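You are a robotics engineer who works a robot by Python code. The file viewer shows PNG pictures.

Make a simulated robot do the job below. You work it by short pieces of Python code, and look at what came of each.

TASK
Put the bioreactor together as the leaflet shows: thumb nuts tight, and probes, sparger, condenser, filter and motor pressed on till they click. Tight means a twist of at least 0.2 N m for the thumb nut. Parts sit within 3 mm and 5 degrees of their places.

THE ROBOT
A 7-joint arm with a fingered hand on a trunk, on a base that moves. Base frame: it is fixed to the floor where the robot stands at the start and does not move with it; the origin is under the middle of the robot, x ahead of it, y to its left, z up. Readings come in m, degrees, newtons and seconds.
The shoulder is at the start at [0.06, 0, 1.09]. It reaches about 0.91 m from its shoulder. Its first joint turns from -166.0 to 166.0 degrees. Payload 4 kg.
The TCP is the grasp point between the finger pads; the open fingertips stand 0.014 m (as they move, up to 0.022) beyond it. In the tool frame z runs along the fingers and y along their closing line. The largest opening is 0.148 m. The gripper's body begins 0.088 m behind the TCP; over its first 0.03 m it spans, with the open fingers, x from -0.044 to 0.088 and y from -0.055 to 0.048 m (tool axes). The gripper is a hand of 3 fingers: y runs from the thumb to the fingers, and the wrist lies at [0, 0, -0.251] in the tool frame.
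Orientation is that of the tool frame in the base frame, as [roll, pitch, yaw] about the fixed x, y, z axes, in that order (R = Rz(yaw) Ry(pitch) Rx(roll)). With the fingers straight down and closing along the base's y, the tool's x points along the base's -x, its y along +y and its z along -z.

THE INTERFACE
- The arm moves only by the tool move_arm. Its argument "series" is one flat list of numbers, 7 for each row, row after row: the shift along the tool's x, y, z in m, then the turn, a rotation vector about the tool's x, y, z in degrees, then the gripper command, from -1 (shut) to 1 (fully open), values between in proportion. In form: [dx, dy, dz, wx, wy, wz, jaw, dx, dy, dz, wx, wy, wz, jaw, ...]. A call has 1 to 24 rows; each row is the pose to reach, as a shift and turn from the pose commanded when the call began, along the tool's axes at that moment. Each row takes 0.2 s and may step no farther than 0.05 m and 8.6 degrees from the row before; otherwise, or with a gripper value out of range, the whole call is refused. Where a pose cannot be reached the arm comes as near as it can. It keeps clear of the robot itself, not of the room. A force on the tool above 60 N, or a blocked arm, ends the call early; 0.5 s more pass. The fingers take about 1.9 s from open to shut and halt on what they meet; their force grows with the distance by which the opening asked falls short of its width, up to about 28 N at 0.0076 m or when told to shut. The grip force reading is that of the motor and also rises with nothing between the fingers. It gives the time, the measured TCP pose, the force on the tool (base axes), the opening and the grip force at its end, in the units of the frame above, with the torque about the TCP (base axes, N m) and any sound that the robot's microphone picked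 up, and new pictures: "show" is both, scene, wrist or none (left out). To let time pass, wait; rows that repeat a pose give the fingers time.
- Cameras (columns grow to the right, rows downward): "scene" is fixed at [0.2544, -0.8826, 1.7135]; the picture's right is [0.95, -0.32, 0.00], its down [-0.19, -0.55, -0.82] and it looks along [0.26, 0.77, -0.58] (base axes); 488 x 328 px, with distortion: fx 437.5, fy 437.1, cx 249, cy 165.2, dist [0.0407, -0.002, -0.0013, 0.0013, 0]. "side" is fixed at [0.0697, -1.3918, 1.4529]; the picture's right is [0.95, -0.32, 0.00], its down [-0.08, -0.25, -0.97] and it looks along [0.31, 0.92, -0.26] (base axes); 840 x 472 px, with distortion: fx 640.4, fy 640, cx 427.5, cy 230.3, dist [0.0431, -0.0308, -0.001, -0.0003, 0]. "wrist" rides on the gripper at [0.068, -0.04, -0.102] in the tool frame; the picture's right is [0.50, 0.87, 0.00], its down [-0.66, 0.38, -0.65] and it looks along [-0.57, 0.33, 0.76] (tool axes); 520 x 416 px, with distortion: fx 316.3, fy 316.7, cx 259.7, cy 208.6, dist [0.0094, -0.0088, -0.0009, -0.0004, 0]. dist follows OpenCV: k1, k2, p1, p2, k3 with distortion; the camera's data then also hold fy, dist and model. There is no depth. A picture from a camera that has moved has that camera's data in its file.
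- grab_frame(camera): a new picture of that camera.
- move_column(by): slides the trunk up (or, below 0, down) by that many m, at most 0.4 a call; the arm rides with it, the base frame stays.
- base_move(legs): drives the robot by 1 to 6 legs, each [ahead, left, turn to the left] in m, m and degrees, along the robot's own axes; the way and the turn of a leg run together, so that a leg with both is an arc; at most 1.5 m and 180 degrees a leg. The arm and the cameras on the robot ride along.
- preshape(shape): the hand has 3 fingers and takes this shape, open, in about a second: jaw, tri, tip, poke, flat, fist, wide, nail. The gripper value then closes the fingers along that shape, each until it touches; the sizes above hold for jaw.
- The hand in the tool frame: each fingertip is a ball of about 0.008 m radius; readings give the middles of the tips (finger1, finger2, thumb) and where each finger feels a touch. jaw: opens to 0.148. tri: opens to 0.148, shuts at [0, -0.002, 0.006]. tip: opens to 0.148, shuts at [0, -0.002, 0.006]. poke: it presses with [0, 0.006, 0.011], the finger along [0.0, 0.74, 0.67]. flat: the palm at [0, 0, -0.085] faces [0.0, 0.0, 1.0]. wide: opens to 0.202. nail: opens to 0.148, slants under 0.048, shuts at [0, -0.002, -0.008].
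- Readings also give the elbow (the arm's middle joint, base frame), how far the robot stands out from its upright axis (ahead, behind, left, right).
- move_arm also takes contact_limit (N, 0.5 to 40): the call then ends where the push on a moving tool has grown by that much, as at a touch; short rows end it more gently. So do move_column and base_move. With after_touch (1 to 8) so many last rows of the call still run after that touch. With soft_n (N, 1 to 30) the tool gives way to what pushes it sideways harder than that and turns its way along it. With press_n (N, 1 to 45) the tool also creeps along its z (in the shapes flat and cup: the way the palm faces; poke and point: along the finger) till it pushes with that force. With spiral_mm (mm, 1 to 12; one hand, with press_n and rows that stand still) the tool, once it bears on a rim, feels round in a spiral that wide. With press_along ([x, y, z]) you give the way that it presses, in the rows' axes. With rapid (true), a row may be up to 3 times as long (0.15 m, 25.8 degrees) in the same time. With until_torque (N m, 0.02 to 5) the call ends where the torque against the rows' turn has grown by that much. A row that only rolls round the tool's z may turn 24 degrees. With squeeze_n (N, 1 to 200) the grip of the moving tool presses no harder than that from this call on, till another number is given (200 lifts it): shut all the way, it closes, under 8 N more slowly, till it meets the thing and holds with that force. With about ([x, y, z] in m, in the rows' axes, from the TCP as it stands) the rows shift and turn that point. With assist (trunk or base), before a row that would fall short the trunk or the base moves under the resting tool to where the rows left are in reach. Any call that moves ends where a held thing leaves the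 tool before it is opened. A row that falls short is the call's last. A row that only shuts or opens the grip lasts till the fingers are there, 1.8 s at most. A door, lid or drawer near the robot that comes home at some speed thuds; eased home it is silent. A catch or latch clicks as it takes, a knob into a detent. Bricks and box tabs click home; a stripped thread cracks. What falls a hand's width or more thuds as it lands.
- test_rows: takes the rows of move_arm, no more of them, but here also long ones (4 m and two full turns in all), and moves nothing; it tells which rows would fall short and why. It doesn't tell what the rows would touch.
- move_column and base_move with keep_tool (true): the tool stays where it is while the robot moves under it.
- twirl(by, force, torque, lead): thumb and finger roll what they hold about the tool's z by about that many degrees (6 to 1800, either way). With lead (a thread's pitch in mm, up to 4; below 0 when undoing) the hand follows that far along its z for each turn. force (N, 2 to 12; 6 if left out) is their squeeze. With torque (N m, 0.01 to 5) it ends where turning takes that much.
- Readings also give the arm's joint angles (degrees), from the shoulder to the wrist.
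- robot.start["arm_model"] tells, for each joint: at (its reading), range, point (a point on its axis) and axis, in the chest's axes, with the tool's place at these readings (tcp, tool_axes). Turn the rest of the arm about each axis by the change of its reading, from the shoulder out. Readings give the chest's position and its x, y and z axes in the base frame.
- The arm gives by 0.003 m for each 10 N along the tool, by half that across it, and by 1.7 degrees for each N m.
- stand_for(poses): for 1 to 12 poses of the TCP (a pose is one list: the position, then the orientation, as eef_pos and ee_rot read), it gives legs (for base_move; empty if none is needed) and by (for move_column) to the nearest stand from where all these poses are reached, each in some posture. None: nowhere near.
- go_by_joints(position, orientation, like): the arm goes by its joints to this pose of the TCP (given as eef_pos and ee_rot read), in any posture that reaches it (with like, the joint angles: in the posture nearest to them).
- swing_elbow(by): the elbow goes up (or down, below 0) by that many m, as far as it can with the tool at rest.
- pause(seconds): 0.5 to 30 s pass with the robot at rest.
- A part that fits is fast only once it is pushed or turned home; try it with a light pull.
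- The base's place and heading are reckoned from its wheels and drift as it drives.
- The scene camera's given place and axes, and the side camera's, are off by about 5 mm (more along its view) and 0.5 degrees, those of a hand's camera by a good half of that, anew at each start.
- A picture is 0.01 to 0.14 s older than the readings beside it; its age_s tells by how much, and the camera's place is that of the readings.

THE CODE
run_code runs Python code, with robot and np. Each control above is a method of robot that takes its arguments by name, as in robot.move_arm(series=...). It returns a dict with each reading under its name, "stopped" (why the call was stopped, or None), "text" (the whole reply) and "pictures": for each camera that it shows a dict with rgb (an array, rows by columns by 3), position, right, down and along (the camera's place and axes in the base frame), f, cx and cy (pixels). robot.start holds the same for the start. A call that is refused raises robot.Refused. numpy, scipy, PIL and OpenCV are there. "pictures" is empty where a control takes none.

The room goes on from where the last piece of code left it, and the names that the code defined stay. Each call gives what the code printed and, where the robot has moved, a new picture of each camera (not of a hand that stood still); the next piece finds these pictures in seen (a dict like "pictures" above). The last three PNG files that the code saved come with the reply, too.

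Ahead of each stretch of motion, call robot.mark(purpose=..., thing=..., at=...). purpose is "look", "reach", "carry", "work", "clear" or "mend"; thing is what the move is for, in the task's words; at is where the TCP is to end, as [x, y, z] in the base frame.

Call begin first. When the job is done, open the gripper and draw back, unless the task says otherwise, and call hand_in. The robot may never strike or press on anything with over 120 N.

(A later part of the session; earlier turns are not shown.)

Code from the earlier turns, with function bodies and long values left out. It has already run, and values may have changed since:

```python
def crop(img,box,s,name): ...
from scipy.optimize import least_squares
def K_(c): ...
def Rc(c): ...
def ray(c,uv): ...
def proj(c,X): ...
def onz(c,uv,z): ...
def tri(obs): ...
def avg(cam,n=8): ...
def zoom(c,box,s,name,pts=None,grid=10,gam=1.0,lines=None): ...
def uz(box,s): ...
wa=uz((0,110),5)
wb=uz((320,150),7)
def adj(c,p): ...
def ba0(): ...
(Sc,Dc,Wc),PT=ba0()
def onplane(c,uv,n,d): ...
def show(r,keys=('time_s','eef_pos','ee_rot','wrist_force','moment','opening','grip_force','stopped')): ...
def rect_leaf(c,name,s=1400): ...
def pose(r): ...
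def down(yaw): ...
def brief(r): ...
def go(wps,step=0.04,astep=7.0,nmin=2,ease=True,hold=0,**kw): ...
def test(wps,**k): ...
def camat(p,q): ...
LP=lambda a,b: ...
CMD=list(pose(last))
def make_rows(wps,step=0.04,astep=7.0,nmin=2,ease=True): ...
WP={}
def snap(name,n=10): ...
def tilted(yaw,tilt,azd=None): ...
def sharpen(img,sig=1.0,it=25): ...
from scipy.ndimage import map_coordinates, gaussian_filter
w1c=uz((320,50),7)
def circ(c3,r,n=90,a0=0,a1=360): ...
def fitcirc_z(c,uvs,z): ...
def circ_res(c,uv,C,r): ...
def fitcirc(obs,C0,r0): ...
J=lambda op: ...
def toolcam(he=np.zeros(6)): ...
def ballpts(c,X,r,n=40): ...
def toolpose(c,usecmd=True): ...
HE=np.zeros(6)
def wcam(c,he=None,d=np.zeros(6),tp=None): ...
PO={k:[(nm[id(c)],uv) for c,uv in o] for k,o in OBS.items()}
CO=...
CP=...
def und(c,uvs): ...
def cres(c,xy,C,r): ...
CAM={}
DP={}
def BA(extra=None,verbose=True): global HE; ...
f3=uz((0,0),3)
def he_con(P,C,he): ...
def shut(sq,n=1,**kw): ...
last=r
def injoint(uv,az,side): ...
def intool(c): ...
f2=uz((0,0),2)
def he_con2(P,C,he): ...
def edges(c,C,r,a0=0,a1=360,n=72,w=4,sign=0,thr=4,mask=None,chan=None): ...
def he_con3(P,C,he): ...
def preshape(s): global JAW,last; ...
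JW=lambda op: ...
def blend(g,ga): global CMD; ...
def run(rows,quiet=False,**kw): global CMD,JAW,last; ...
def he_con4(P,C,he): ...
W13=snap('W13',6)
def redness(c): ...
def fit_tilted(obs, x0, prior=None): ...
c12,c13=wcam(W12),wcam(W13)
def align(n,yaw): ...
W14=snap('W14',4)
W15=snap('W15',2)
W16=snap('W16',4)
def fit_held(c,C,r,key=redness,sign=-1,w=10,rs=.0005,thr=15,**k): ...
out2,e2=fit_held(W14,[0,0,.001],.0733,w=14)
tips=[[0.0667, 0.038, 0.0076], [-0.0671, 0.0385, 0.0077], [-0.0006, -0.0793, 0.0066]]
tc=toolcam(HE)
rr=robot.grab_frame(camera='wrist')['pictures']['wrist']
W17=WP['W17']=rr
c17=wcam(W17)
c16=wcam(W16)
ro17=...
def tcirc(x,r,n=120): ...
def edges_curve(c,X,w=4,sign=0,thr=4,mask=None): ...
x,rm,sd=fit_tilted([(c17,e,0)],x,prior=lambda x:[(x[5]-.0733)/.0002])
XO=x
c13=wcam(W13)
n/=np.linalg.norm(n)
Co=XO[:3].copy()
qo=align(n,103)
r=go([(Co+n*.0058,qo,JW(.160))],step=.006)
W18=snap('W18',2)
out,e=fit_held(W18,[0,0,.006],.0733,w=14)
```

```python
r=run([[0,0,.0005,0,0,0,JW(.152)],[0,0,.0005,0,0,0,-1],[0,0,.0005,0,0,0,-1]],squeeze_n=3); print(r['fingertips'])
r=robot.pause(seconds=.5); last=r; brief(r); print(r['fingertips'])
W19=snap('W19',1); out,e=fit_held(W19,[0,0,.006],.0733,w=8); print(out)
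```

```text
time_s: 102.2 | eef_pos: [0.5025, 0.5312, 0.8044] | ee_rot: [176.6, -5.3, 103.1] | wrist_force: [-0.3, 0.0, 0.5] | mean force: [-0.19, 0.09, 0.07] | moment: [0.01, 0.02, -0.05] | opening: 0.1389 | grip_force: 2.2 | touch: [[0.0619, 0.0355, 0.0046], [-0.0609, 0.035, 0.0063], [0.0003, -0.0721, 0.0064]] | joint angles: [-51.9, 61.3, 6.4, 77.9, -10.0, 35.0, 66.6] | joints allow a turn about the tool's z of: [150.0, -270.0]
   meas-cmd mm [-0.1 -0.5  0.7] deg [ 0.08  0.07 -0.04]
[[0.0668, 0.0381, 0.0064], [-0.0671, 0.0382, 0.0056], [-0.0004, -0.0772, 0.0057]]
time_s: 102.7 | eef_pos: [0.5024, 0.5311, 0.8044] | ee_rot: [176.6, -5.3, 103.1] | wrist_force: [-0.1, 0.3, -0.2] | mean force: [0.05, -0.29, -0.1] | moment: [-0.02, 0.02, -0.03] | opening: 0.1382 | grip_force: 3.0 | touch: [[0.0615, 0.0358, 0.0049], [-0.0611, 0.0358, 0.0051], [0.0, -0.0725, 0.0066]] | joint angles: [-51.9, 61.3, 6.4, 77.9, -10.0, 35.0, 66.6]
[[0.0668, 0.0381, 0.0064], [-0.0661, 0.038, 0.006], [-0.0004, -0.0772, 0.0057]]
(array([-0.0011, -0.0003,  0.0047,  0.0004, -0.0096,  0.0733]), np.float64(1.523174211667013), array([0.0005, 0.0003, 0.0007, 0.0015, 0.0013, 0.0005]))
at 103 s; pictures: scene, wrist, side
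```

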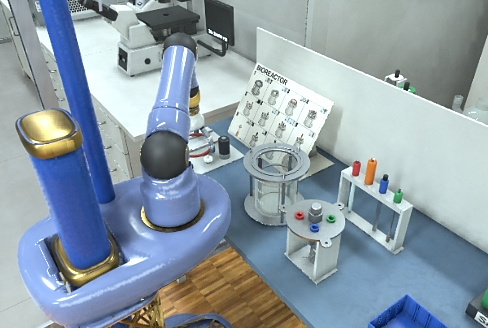

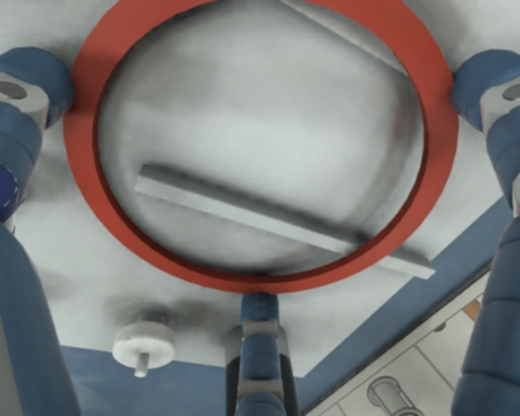

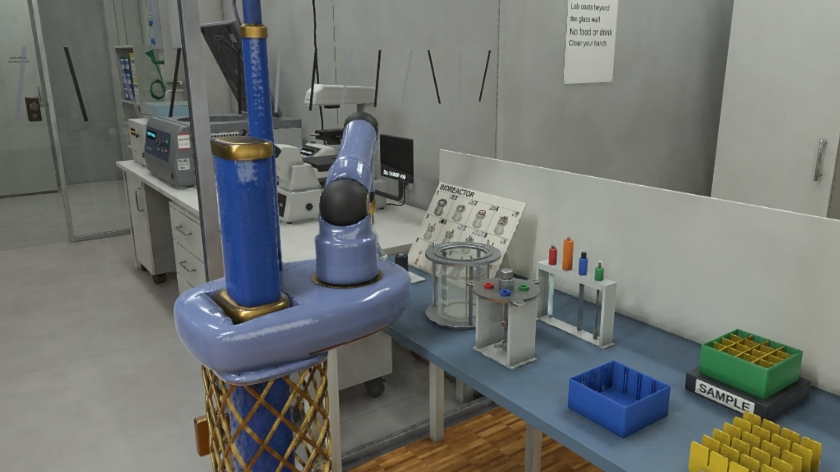

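```python
robot.mark(purpose='mend',thing='O-ring',at=[.526,.555,.807])
r=go([([.5045,.5335,.8105],down(103),None),([.522,.550,.8095],down(103),None),([.526,.555,.8065],down(103),None)],step=.016,astep=5,ease=False); print(r['fingertips'])
W20=snap('W20',1); out,e=fit_held(W20,[0,0,.006],.0733,w=8); print(out)
```

```text
time_s: 104.0 | eef_pos: [0.5271, 0.5537, 0.8072] | ee_rot: [179.9, -0.2, 102.9] | wrist_force: [-0.5, 0.4, -0.5] | moment: [0.0, -0.01, -0.03] | opening: 0.1382 | grip_force: 3.0 | touch: [[0.062, 0.0356, 0.0048], [-0.061, 0.0356, 0.0059], [-0.0001, -0.072, 0.0057]] | joint angles: [-50.7, 70.0, 7.6, 57.6, -9.0, 52.7, 62.7] | joints allow a turn about the tool's z of: [130.0, -250.0]
   meas-cmd mm [ 1.1 -1.3  0.7] deg [ 0.22 -0.05 -0.1 ]
[[0.0679, 0.039, 0.0055], [-0.0661, 0.038, 0.006], [-0.0004, -0.0772, 0.0057]]
(array([-0.001 , -0.0001,  0.0047, -0.002 , -0.0096,  0.0733]), np.float64(1.2784851600406184), array([0.0005, 0.0003, 0.0007, 0.0015, 0.0013, 0.0005]))
at 104 s; pictures: scene, wrist, side
```

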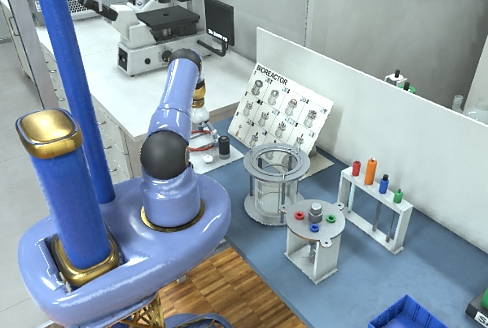

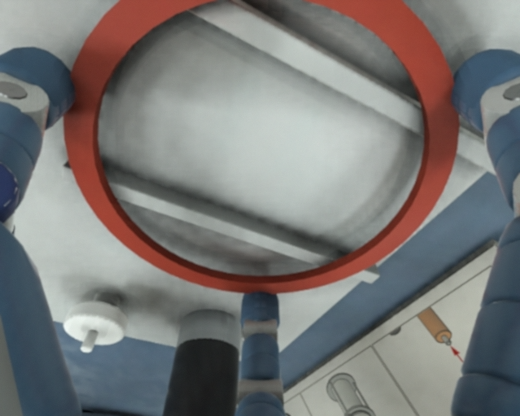

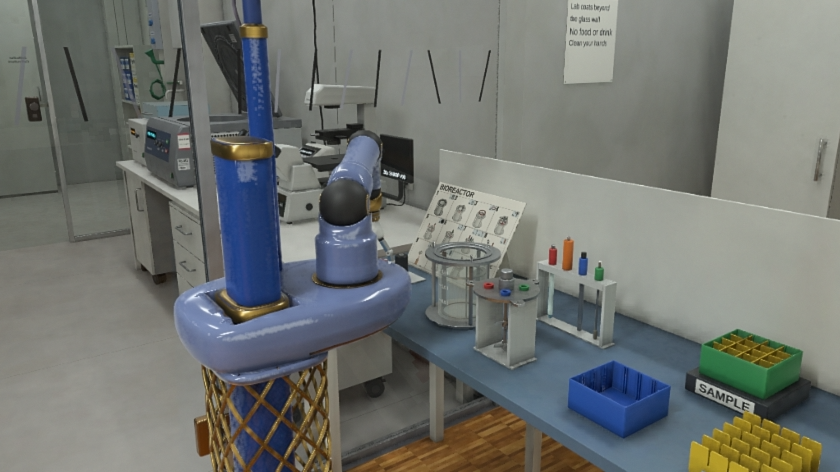

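```python
p=CMD[0].copy()
r=go([(p+[0,0,-.0065],None,None)],step=.002,ease=False,contact_limit=12); print(r['fingertips'])
W21=snap('W21',1); out,e=fit_held(W21,[0,0,.003],.0733,w=10); print(out)
```

```text
time_s: 105.1 | eef_pos: [0.5263, 0.555, 0.8046] | ee_rot: [179.9, -0.3, 102.9] | wrist_force: [0.0, -0.2, 4.6] | moment: [-0.01, 0.01, 0.02] | opening: 0.138 | grip_force: 3.0 | touch: [[0.0619, 0.036, 0.005], [-0.0608, 0.0351, 0.0033], [0.0, -0.0721, 0.0046]] | joint angles: [-50.7, 70.6, 7.5, 57.1, -8.9, 52.5, 62.7] | joints allow a turn about the tool's z of: [130.0, -250.0]
   meas-cmd mm [0.1 0.3 4.5] deg [ 0.25 -0.01 -0.07]
[[0.067, 0.0374, 0.0045], [-0.0671, 0.0377, 0.0064], [-0.0004, -0.0772, 0.0057]]
(array([-0.0013, -0.0003,  0.0024,  0.0063,  0.006 ,  0.0733]), np.float64(1.4582262810305384), array([0.0005, 0.0003, 0.0007, 0.0014, 0.0012, 0.0005]))
at 105 s; pictures: scene, wrist, side
```

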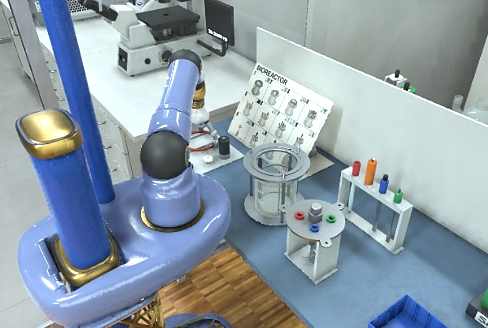

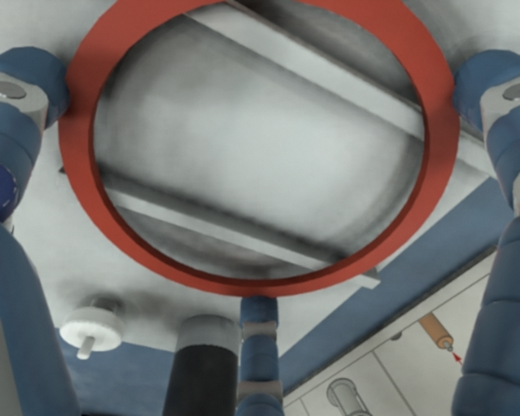

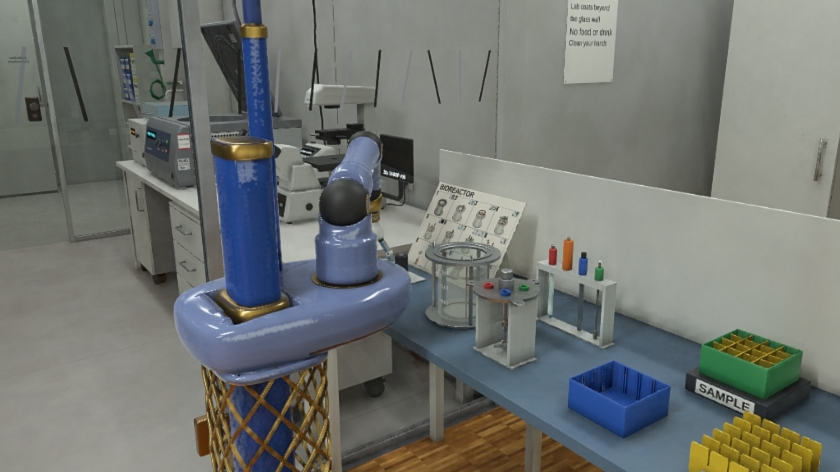

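```python
robot.mark(purpose='carry',thing='O-ring',at=[.668,.1133,.978])
p=CMD[0].copy()
r=go([(p+[0,0,.03],None,None)],step=.012)
W22=snap('W22',1); out,e=fit_held(W22,[0,0,.003],.0733,w=10); print(out[0])
if not r['stopped'] and out[0][2]<.0052:
    r=go([([.53,.535,.92],down(105),None),([.60,.33,1.02],down(113),None),([.664,.125,1.022],down(120),None),([.668,.1133,.995],down(120),None)],step=.032)
    W23=snap('W23',6); out,e=fit_held(W23,[0,0,.003],.0733,w=10); print(out[0])
    zoom(W23,(0,0,520,416),3,'a.png',grid=20,pts=proj(wcam(W23),circ(CP['v_out'][:3],CP['v_out'][3])));
```

```text
time_s: 106.2 | eef_pos: [0.525, 0.5546, 0.8311] | ee_rot: [179.8, -0.3, 102.9] | wrist_force: [0.1, -0.7, -0.4] | moment: [0.01, -0.03, 0.01] | opening: 0.138 | grip_force: 3.1 | touch: [[0.0626, 0.036, 0.005], [-0.0609, 0.0345, 0.0047], [-0.0001, -0.0722, 0.0048]] | joint angles: [-50.7, 67.2, 7.6, 58.7, -8.7, 54.2, 62.7] | joints allow a turn about the tool's z of: [130.0, -250.0]
   meas-cmd mm [-1.2 -0.1  1. ] deg [ 0.27 -0.11 -0.07]
[-0.0015 -0.0002  0.0036  0.0052  0.0051  0.0733]
time_s: 110.7 | eef_pos: [0.6668, 0.1124, 0.9969] | ee_rot: [-179.9, -0.1, 119.7] | wrist_force: [0.9, -0.3, 0.4] | moment: [-0.01, -0.03, -0.03] | opening: 0.1378 | grip_force: 3.5 | touch: [[0.0623, 0.0367, 0.0049], [-0.0613, 0.0354, 0.0048], [0.0002, -0.0725, 0.0049]] | joint angles: [-1.7, 14.3, 3.4, 123.3, -1.2, 42.5, -7.0] | joints allow a turn about the tool's z of: [240.0, -220.0]
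   meas-cmd mm [-1.2 -0.9  1.9] deg [ 0.04  0.14 -0.3 ]
[-0.0012 -0.0003  0.0036  0.0054  0.0053  0.0733]
at 111 s; pictures: scene, wrist, side, a.png
```

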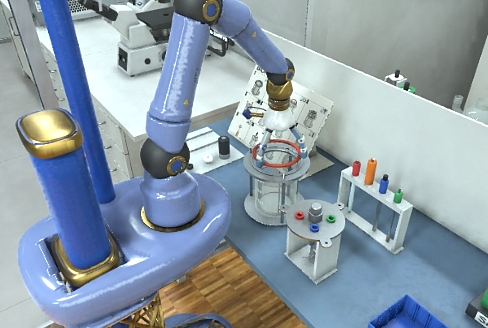

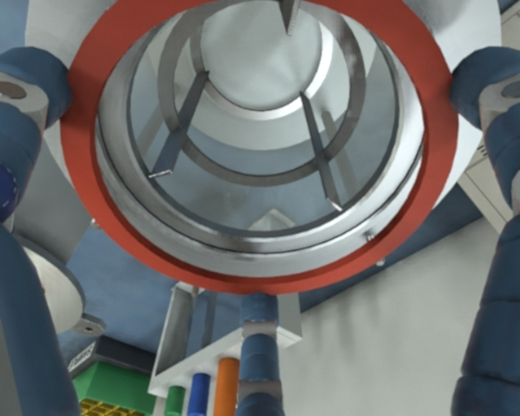

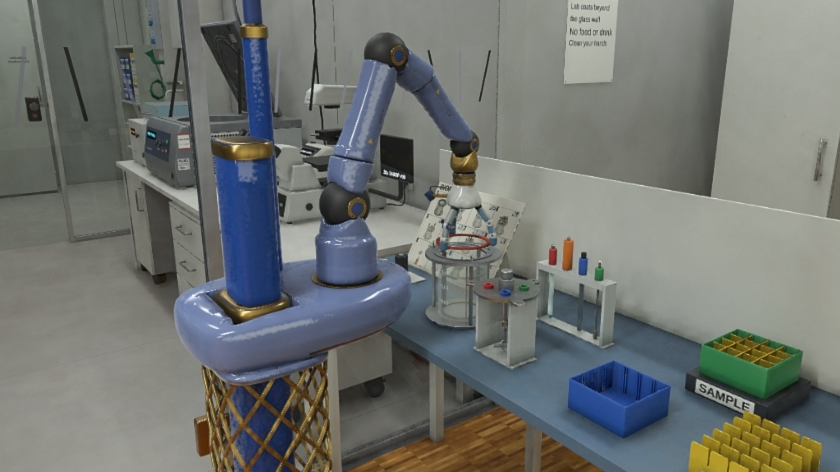

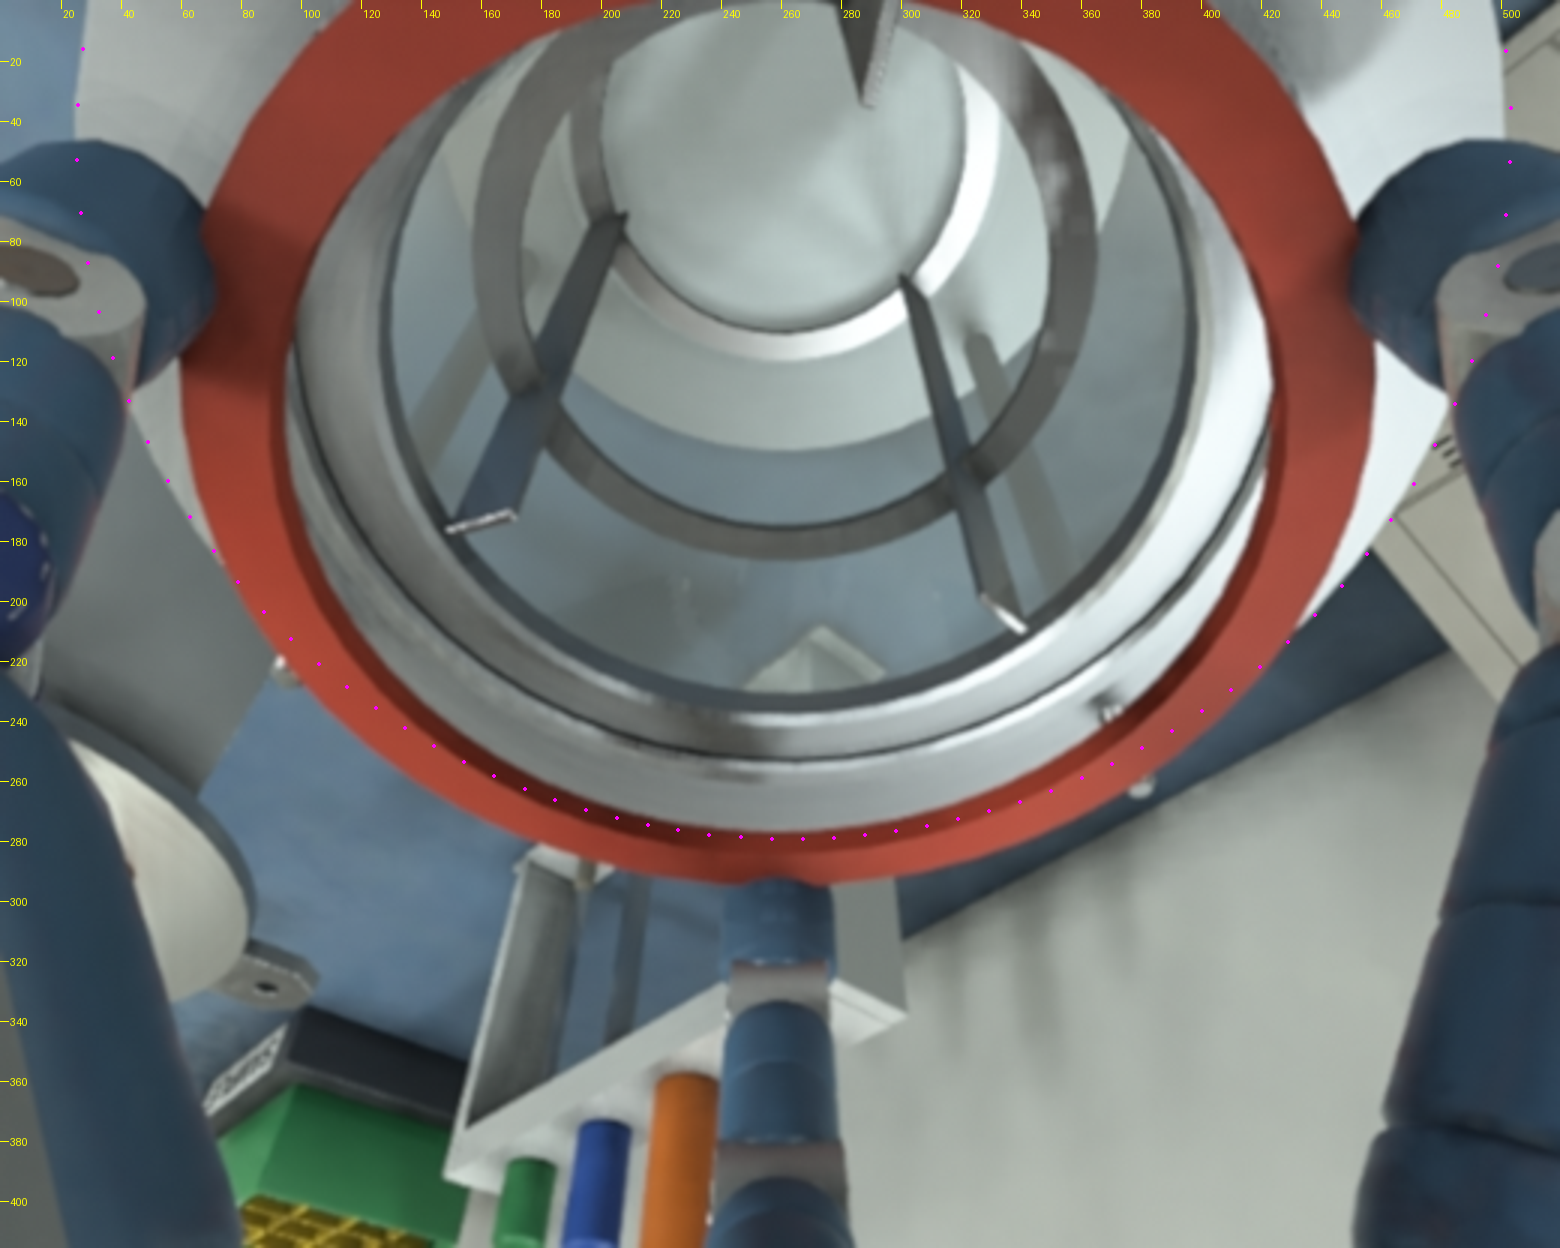

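```python
c=wcam(W23)
vo=[f3(*p) for p in [(74,120),(84,10),(135,410),(175,490),(215,555),(1310,615),(1380,520),(1445,405),(1503,130),(1492,10)]]
vl=[f3(*p) for p in [(294,370),(326,500),(417,627),(558,721),(680,755),(790,763),(920,748),(1052,694),(1172,601),(1253,477)]]
print(fitcirc_z(c,vo,CP['v_out'][2]),fitcirc_z(c,vl,CP['v_lip'][2]))
mask=lambda a: not((a[0]<75 or a[0]>445) and 60<a[1]<122) and abs(a[0]-260)>22
out,e=fit_held(W23,[-.001,0,.0036],.0733,w=4,mask=mask); print(out[0],out[1])
p,q=W23['tp']; print('ring world',p+q.apply(out[0][:3]),'tp',p,'cmd',CMD[0],q.as_euler('xyz',degrees=True))
CO['v_out'].append(('W23',vo)); CO['v_lip'].append(('W23',vl)); PO['ear2'].append(('W23',f3(266,987))); PO['studC_top'].append(('W23',f3(1141,787)))
for k in ('oring','o_in','o_out'): CO.pop(k)
sp,sc=BA(he_con3,False); print(CP['v_out'],CP['v_lip'],DP['W23'])
print('ring world',p+DP['W23'][:3]+q.apply(fit_held(W23,[-.001,0,.0036],.0733,w=4,mask=mask)[0][0][:3]))
```

```text
(array([0.6671, 0.113 , 0.9624]), np.float64(0.09998445954291135), np.float64(0.00033103522690665024)) (array([0.6675, 0.1121, 0.9636]), np.float64(0.0743781341591545), np.float64(0.0008305513581110661))
[-0.0011 -0.0003  0.0036  0.0063  0.0049  0.0733] 0.2949350333011736
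ring world [0.6675 0.1116 0.9929] tp [0.6673 0.1127 0.9965] cmd [0.6672 0.1127 0.9963] [-179.9536   -0.0502  119.8232]
rms 0.72 HE mm [-2.9  1.7  4.5] +- [0.5 0.5 1.4] deg [ 0.18 -0.01 -0.23]
[0.6675 0.1133 0.9623 0.1006] [0.6674 0.1133 0.9637 0.075 ] [0.0002 0.0002 0.0002 0.0013 0.0002 0.0004]
ring world [0.6674 0.1121 0.9934]
at 111 s; pictures: none, as the robot has not moved
```

```python
p=CMD[0]+[0,.0011,0]
r=go([(p+[0,0,-.004],down(119.8),None),([p[0],p[1],.972],down(119.8),None)],step=.0025,ease=False,contact_limit=1.5); print(r['fingertips'])
W24=snap('W24',3); c=wcam(W24); out,e=fit_held(W24,[-.001,0,.0036],.0733,w=4,mask=mask); p,q=W24['tp']; print(out[0],p+q.apply(out[0][:3]))
zoom(W24,(0,0,520,416),2,'a.png',grid=20,pts=proj(c,circ(CP['v_out'][:3],CP['v_out'][3])));
```

```text
time_s: 113.2 | eef_pos: [0.6693, 0.1124, 0.9767] | ee_rot: [179.9, 0.1, 119.9] | wrist_force: [-0.5, -0.7, 0.7] | moment: [-0.06, -0.04, 0.01] | opening: 0.1394 | grip_force: 3.1 | touch: [[0.0621, 0.0362, 0.0055], [-0.0612, 0.0359, 0.0079], [-0.0003, -0.0722, 0.0052]] | joint angles: [-2.2, 16.8, 3.3, 124.1, -1.7, 39.0, -6.2] | joints allow a turn about the tool's z of: [240.0, -220.0] | stopped in row 10: the force on the tool changed by as much as was asked; the commanded pose now lies on the row's line, as far along as the tool got
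   meas-cmd mm [ 2.1 -1.4  4.7] deg [-0.04 -0.14  0.1 ]
   (CMD reset)
[[0.0675, 0.0366, 0.0058], [-0.0656, 0.038, 0.0075], [-0.0004, -0.0772, 0.0057]]
[-0.0006 -0.0006  0.0039  0.0055  0.0132  0.0733] [0.6689 0.1128 0.9728]
at 113 s; pictures: scene, wrist, side, a.png
```

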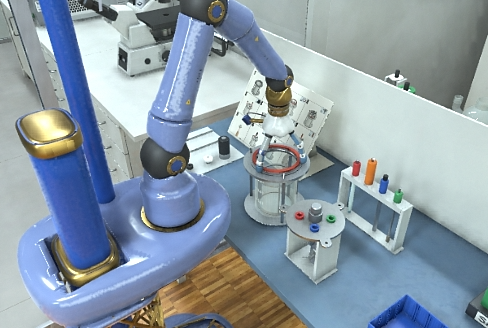

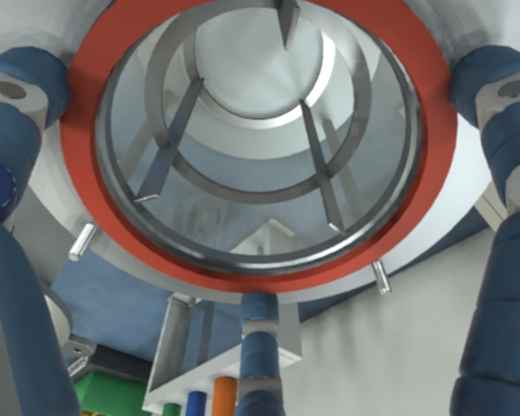

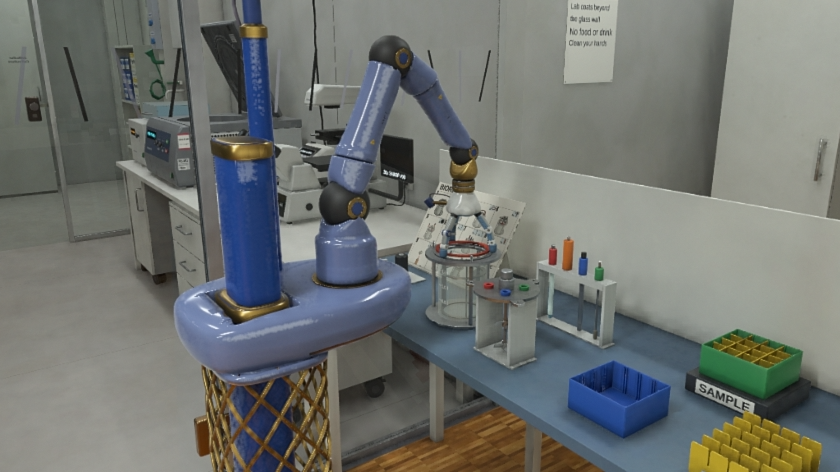

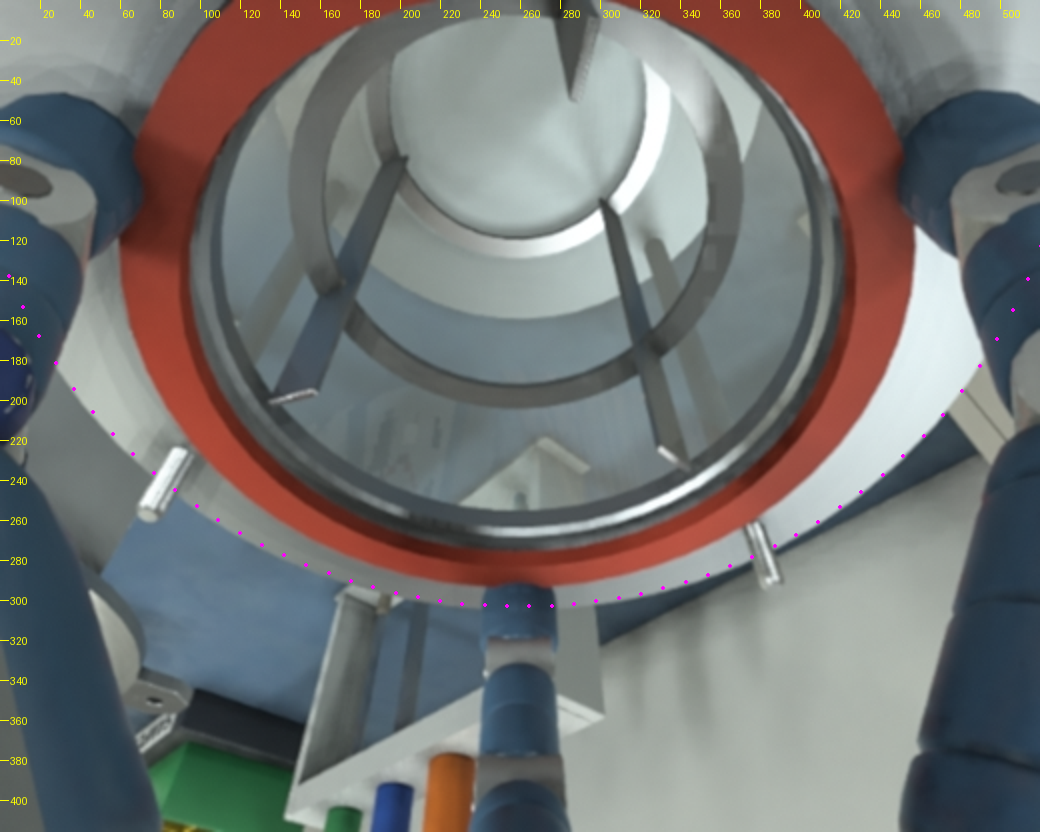

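```python
e=edges(c,CP['v_out'][:3],CP['v_out'][3],n=180,w=4,thr=8,mask=lambda a:a[1]>180 and not(235<a[0]<283) and not(70<a[0]<95) and not(370<a[0]<392) and not(165<a[0]<200))
s=least_squares(lambda x:cres(c,und(c,e),np.r_[x[:2],x[2]],CP['v_out'][3]),CP['v_out'][:3],x_scale=.001,loss='soft_l1',f_scale=.5); print(s.x,len(e),np.std(s.fun))
s=least_squares(lambda x:cres(c,und(c,e),np.r_[x[:2],CP['v_out'][2]],CP['v_out'][3]),CP['v_out'][:2],x_scale=.001,loss='soft_l1',f_scale=.5); print(s.x,len(e),np.std(s.fun))
d=np.r_[s.x-(p+q.apply(out[0][:3]))[:2],0]; print(d)
```

```text
[0.6688 0.1119 0.9623] 60 0.16605669984370988
[0.6688 0.1119] 60 0.16582538746388634
[-0.     -0.0008  0.    ]
at 113 s; pictures: none, as the robot has not moved
```

```python
p=CMD[0]+[0,-.0006,0]
go([(p,None,None)],quiet=True)
robot.mark(purpose='clear',thing='O-ring',at=[.668,.113,1.03])
run([[0,0,0,0,0,0,JW(.158)]],quiet=True)
r=go([(p+[0,0,.06],None,JW(.158))],step=.03)
W25=snap('W25',6); c=wcam(W25)
e=edges(redness(c),[.6675,.1133,.965],.0733,n=120,w=8,sign=-1,thr=20)
print(fit_tilted([(c,e,0)],np.r_[.6675,.1133,.965,0,0,.0733],prior=lambda x:[(x[5]-.0733)/.0002]))
zoom(W25,(0,0,520,416),3,'a.png',grid=20,pts=proj(c,circ(CP['v_out'][:3],CP['v_out'][3]))); zoom(avg('side',6),(415,230,515,280),12,'b.png');
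```

```text
time_s: 116.6 | eef_pos: [0.6679, 0.1151, 1.0357] | ee_rot: [179.9, 0.0, 119.9] | wrist_force: [0.3, -0.7, 0.5] | moment: [0.02, 0.02, -0.01] | opening: 0.1543 | grip_force: 0.1 | joint angles: [-1.8, 10.0, 3.6, 120.5, -0.8, 49.4, -7.0] | joints allow a turn about the tool's z of: [190.0, -170.0]
   meas-cmd mm [-1.4  3.3 -1. ] deg [ 0.07 -0.02  0.  ]
(array([ 0.6686,  0.112 ,  0.9649, -0.0073, -0.0022,  0.0733]), np.float64(0.1530989118838014), array([0.0002, 0.0001, 0.0003, 0.0037, 0.0031, 0.0001]))
at 117 s; pictures: scene, wrist, side, a.png, b.png
```

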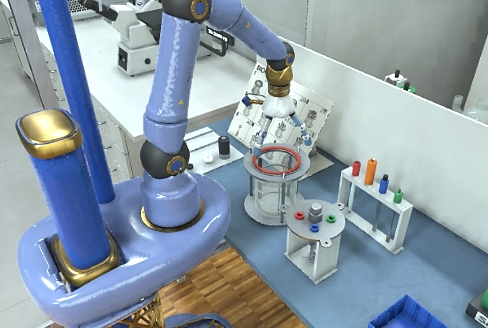

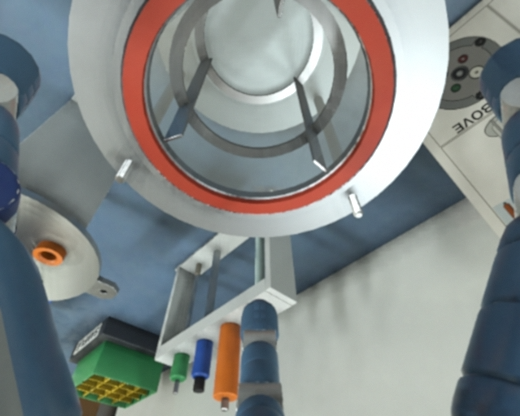

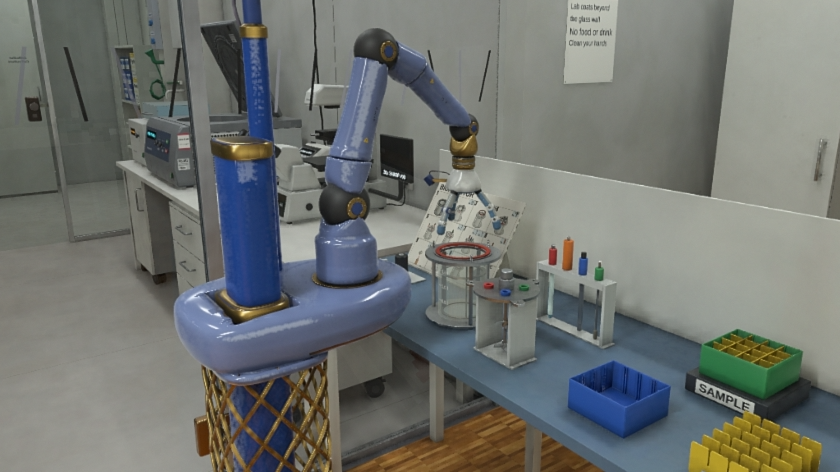

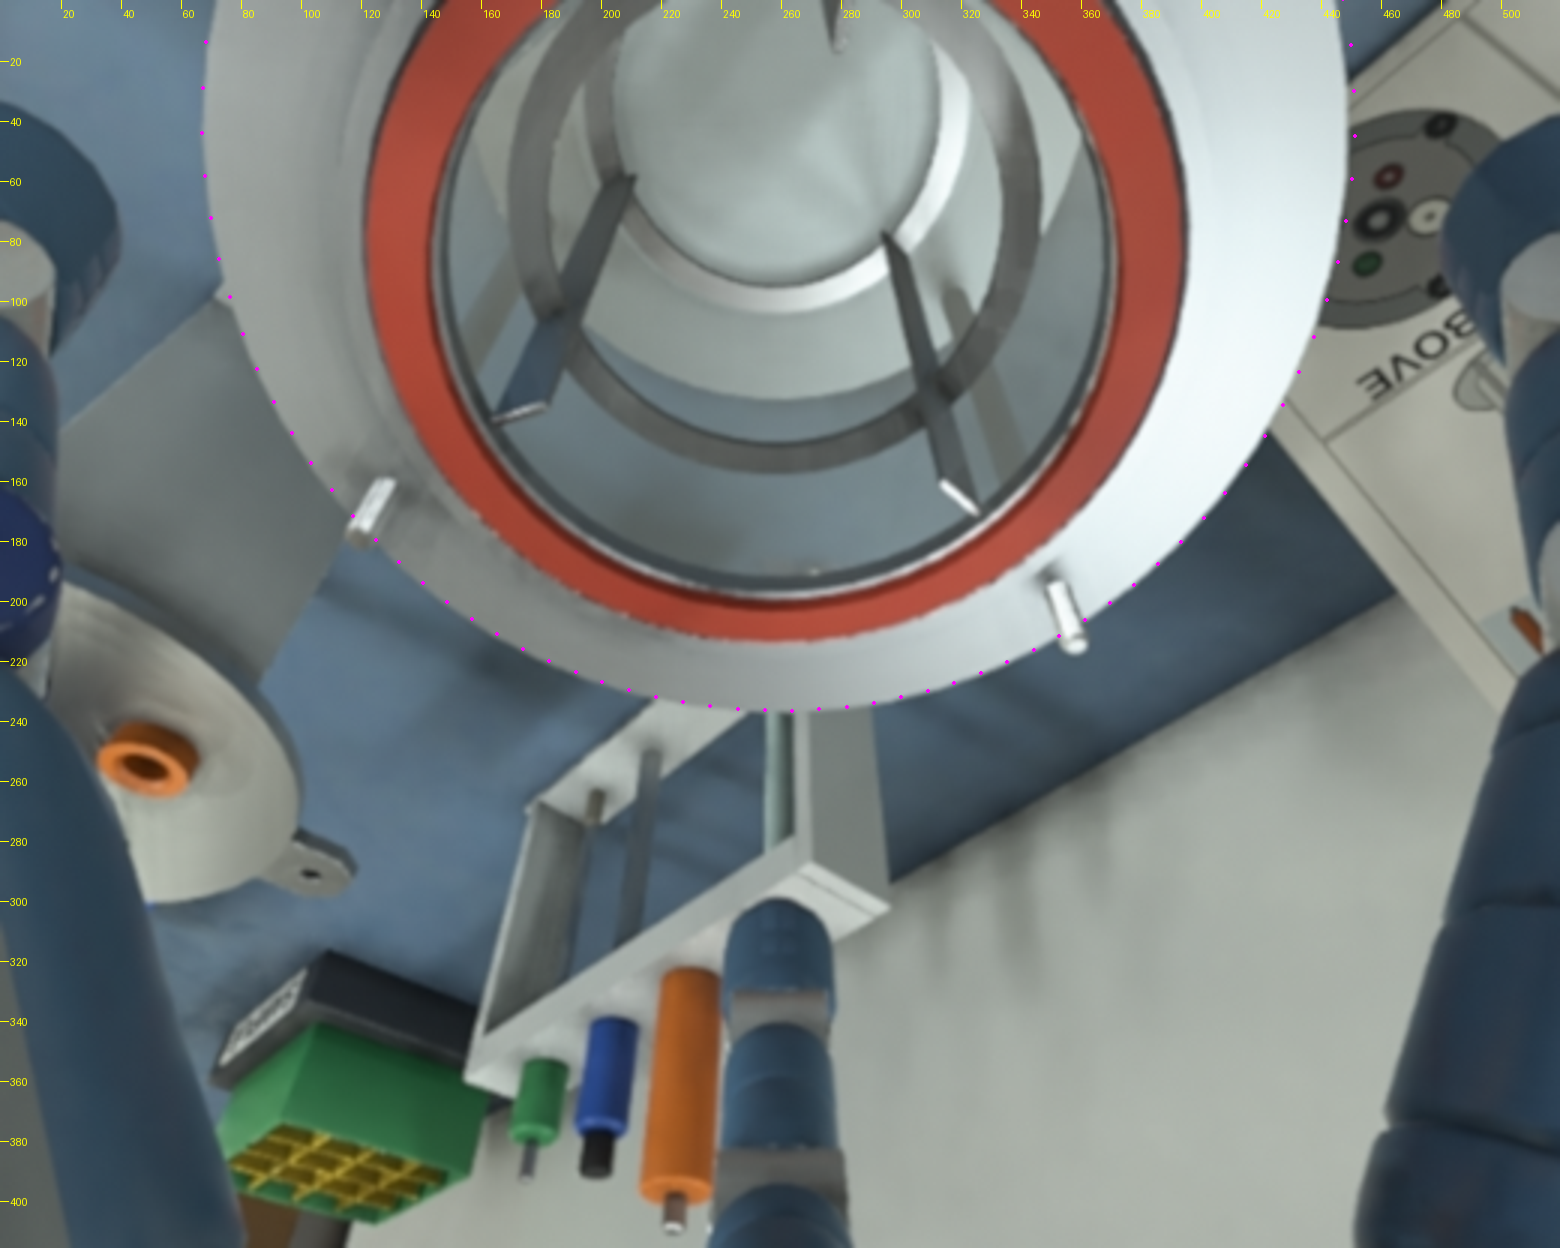

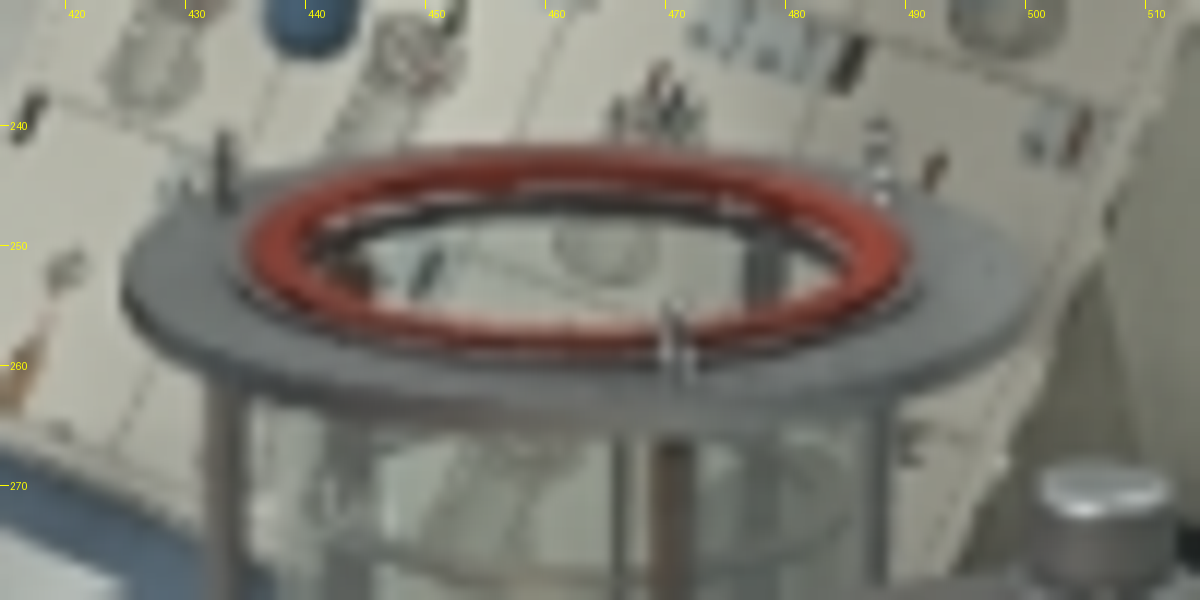

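```python
PO['studC_top'].append(('W25',f3(1076,645))); PO['studA_top'].append(('W25',f3(360,537))); PO['ear2'].append(('W25',f3(311,874)))
PO['orange_top'].append(('W25',f3(674,1227))); PO['blue_top'].append(('W25',f3(595,1170))); PO['green_top'].append(('W25',f3(526,1179)))
PO['port_orange']=[('W25',f3(146,768)),('W0',wa(291,607))]
PO['studC_top'].append(('W24',f2(770,581))); PO['studA_top'].append(('W24',f2(149,514))); PO['ear2'].append(('W24',f2(155,701)))
robot.mark(purpose='reach',thing='lid',at=[.672,-.143,.972])
preshape('tip')
r=go([([.671,-.05,1.07],down(143),J(.10)),([.672,-.143,1.045],down(155),J(.075))],hold=2); print(r['fingertips'])
W26=snap('W26',8); zoom(W26,(0,0,520,416),3,'a.png',grid=20);
```

```text
time_s: 117.5 | eef_pos: [0.6679, 0.115, 1.0354] | ee_rot: [-180.0, 0.0, 119.9] | wrist_force: [-1.2, -0.1, -1.2] | moment: [0.01, -0.02, -0.05] | opening: 0.1469 | grip_force: 0.0 | joint angles: [-1.8, 10.1, 3.6, 120.5, -0.8, 49.4, -7.0]
[[0.0709, 0.04, 0.006], [-0.0711, 0.042, 0.0044], [-0.0007, -0.0826, 0.0059]]
time_s: 119.9 | eef_pos: [0.6725, -0.1429, 1.0447] | ee_rot: [-179.9, 0.1, 154.7] | wrist_force: [0.7, -0.1, -0.2] | mean force: [-0.27, -0.32, -0.05] | moment: [-0.01, 0.0, 0.0] | opening: 0.0723 | grip_force: 0.1 | joint angles: [25.3, 9.3, -11.9, 119.9, 2.3, 51.0, -86.3] | joints allow a turn about the tool's z of: [320.0, -90.0]
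   meas-cmd mm [ 0.5  0.1 -0.3] deg [-0.13 -0.05 -0.3 ]
[[0.0374, 0.0213, 0.0062], [-0.0361, 0.021, 0.0068], [-0.0001, -0.0463, 0.0058]]
at 120 s; pictures: scene, wrist, side, a.png
```

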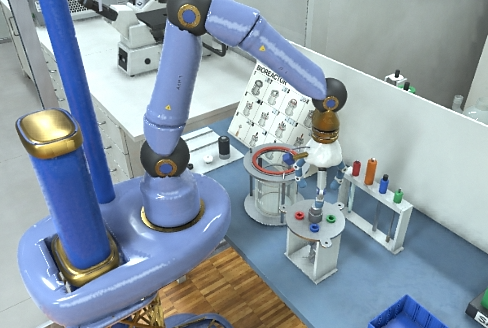

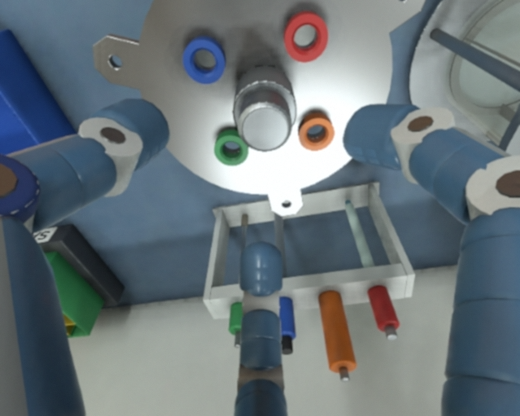

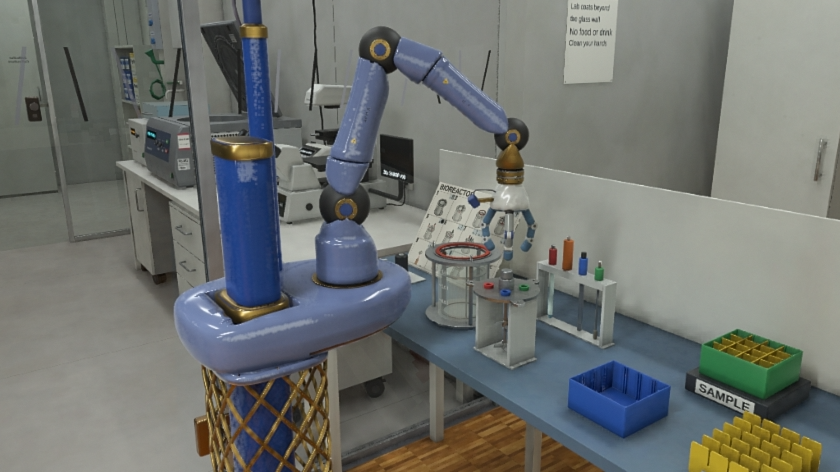

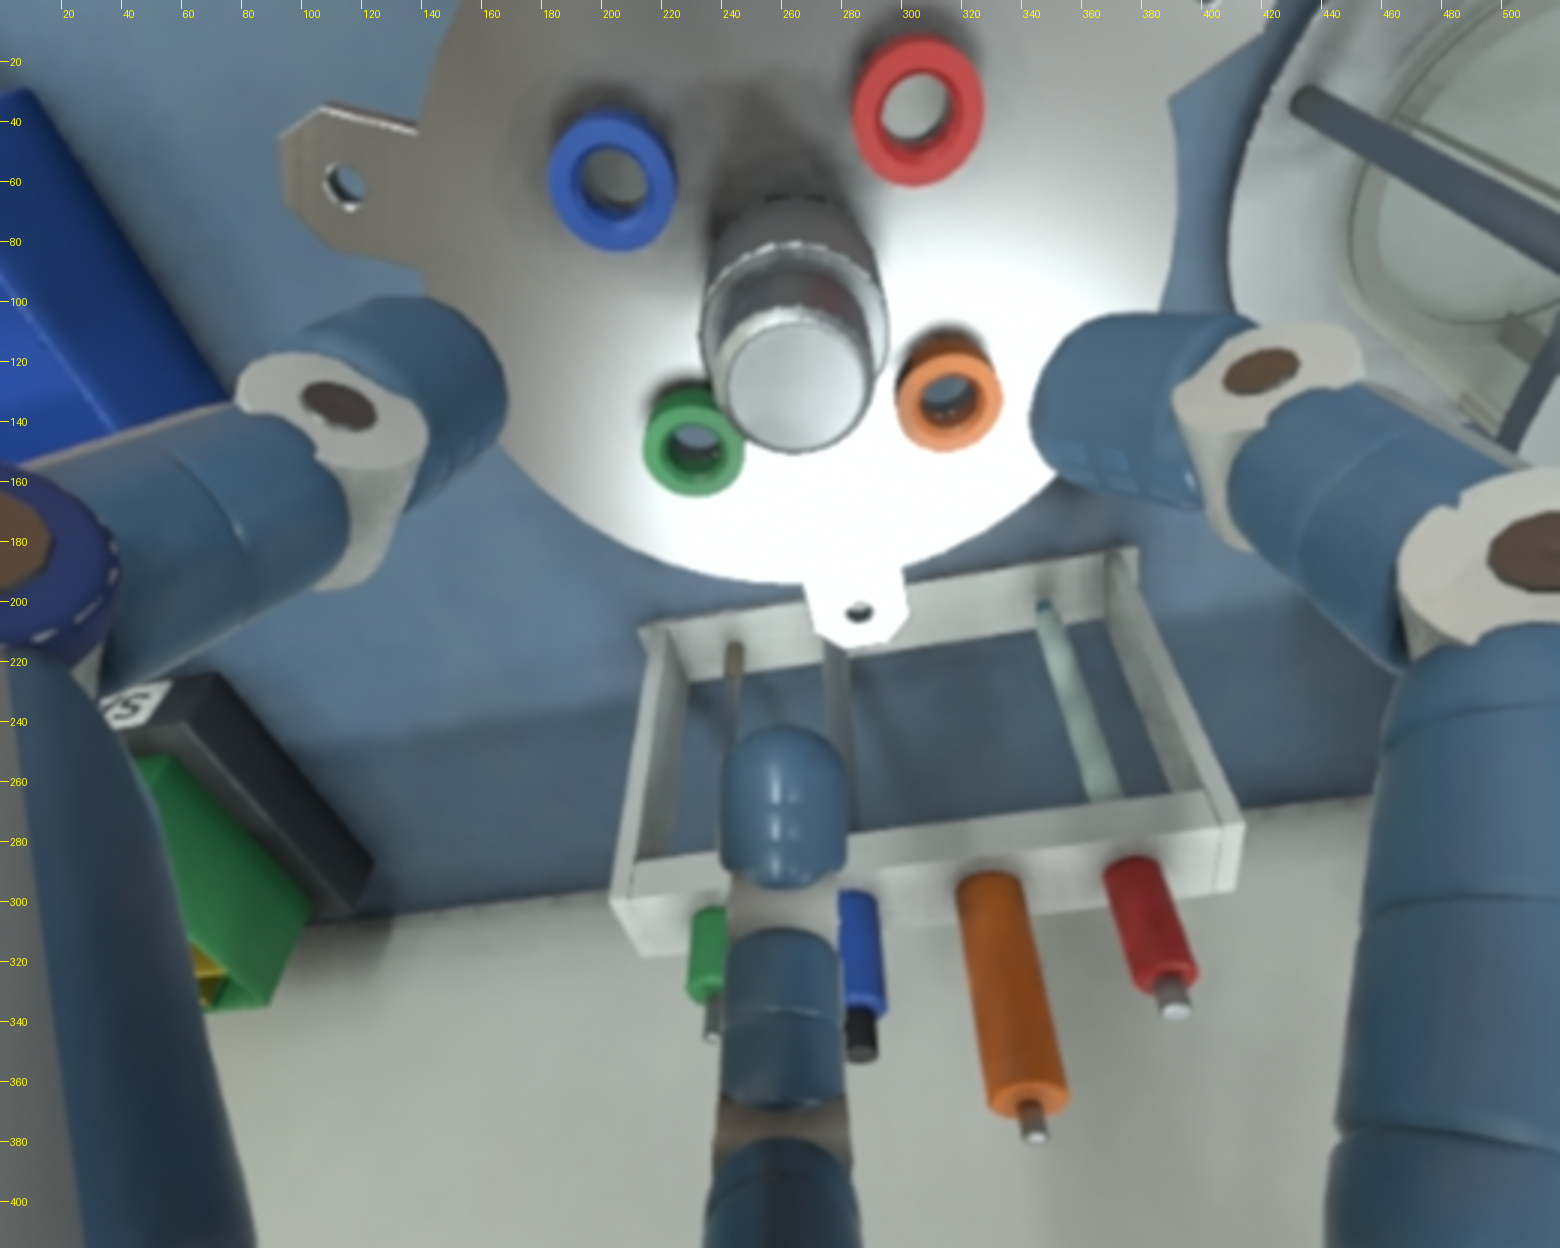

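```python
for k,uv in dict(port_red=(917,110),port_blue=(612,183),port_green=(694,450),port_orange=(949,402),ear3=(345,186),ear2=(859,612),hub_top=(796,386),red_top=(1176,1011),orange_top=(1036,1137),blue_top=(862,1054),green_top=(713,1037),red_bot=(1043,604)).items(): PO[k].append(('W26',f3(*uv)))
sp,sc=BA(he_con3,False)
for k in ('port_red','port_blue','port_green','port_orange','ear1','ear2','ear3','hub_top','red_top','orange_top','blue_top','green_top','red_bot','studA_top','studB_top','studC_top'): print(k,PT[k],(sp[k]*1e3).round(1))
c=CAM['W26']; zl=PT['ear2'][2]
print('plate',fitcirc_z(c,[f3(*p) for p in [(458,3),(430,70),(424,280),(500,450),(570,515),(680,566),(790,583),(920,563),(1000,522),(1055,478),(1165,295),(1178,200),(1170,110)]],zl))
print('hubtop',fitcirc_z(c,[f3(*p) for p in [(728,386),(796,323),(866,386),(796,450),(747,342),(847,342),(747,432),(845,432)]],PT['hub_top'][2]))
for z in (.975,.978): print('hub step',fitcirc_z(c,[f3(*p) for p in [(701,330),(712,285),(745,253),(795,242),(845,254),(877,285),(888,330),(880,370),(710,375)]],z))
for k,pp in dict(red=[(853,110),(917,35),(984,108),(915,186)],blue=[(549,183),(612,115),(676,183),(614,251)],redhole=[(881,110),(919,70),(953,108),(915,152)],bluehole=[(579,180),(612,145),(649,183),(614,222)],greenhole=[(665,450),(694,423),(723,450),(695,476)],orangehole=[(919,402),(949,374),(979,400),(947,428)]).items(): print(k,fitcirc_z(c,[f3(*p) for p in pp],PT['port_red'][2]))
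print('hole',fitcirc_z(c,[f3(*p) for p in [(323,183),(343,162),(367,187),(348,210)]],zl))
E=np.array([PT[k] for k in ('ear3','ear1','ear2')]);St=np.array([PT[k] for k in ('studA_top','studB_top','studC_top')])
for X in (E,St): print([np.linalg.norm(X[i,:2]-X[j,:2]).round(4) for i,j in ((0,1),(1,2),(0,2))])
```

```text
rms 0.72 HE mm [-2.6  1.7  4.5] +- [0.5 0.4 1.4] deg [ 0.19 -0.01 -0.17]
port_red [ 0.6354 -0.1231  0.9578] [0.7 0.5 1.6]
port_blue [ 0.652  -0.1764  0.9582] [0.7 0.6 1.7]
port_green [ 0.7065 -0.1601  0.957 ] [0.9 0.6 1.7]
port_orange [ 0.6904 -0.1061  0.9564] [0.6 0.5 1.5]
ear1 [ 0.6123 -0.0761  0.9503] [1.1 0.7 1.7]
ear2 [ 0.7558 -0.116   0.9494] [0.6 0.5 1.4]
ear3 [ 0.6594 -0.2282  0.9501] [0.7 0.7 1.6]
hub_top [ 0.6716 -0.141   0.9927] [0.8 0.5 1.7]
red_top [ 0.8694 -0.0025  0.9941] [0.8 0.5 1.4]
orange_top [ 0.8838 -0.0501  1.0282] [0.8 0.6 1.4]
blue_top [ 0.8979 -0.0977  0.9992] [0.9 0.6 1.5]
green_top [ 0.9127 -0.1457  0.989 ] [1.  0.7 1.5]
red_bot [ 0.8695 -0.0034  0.7952] [1.4 1.  2. ]
studA_top [0.6551 0.0259 0.9809] [0.5 0.4 1.4]
studB_top [0.6076 0.1767 0.9801] [0.9 0.8 1.7]
studC_top [0.7534 0.1388 0.9796] [1.2 0.4 1.6]
plate (array([ 0.6724, -0.1413,  0.9494]), np.float64(0.07604085421373627), np.float64(0.0004332653331475602))
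hubtop (array([ 0.6722, -0.1409,  0.9927]), np.float64(0.011778209284311031), np.float64(6.286581845555209e-05))
hub step (array([ 0.6708, -0.1413,  0.975 ]), np.float64(0.01734903597591456), np.float64(0.00016881303250206058))
hub step (array([ 0.6695, -0.1415,  0.978 ]), np.float64(0.0170372469460642), np.float64(0.00016577920101389952))
red (array([ 0.636 , -0.1229,  0.9578]), np.float64(0.01160305216474388), np.float64(0.00021645493768175363))
blue (array([ 0.6526, -0.1763,  0.9578]), np.float64(0.01165122489259294), np.float64(5.182219335323338e-05))
redhole (array([ 0.6357, -0.1232,  0.9578]), np.float64(0.006325420434306093), np.float64(6.860729042411652e-05))
bluehole (array([ 0.6523, -0.176 ,  0.9578]), np.float64(0.0064987755359759355), np.float64(0.00011967388834728774))
greenhole (array([ 0.706 , -0.16  ,  0.9578]), np.float64(0.006516097520495518), np.float64(0.00011728251570329369))
orangehole (array([ 0.6894, -0.1065,  0.9578]), np.float64(0.006302296582735855), np.float64(2.794387312461479e-05))
hole (array([ 0.6597, -0.2285,  0.9494]), np.float64(0.0042642769013528994), np.float64(0.00013451852506526018))
[np.float64(0.1592), np.float64(0.1489), np.float64(0.1479)]
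[np.float64(0.1581), np.float64(0.1507), np.float64(0.1497)]
at 120 s; pictures: none, as the robot has not moved
```

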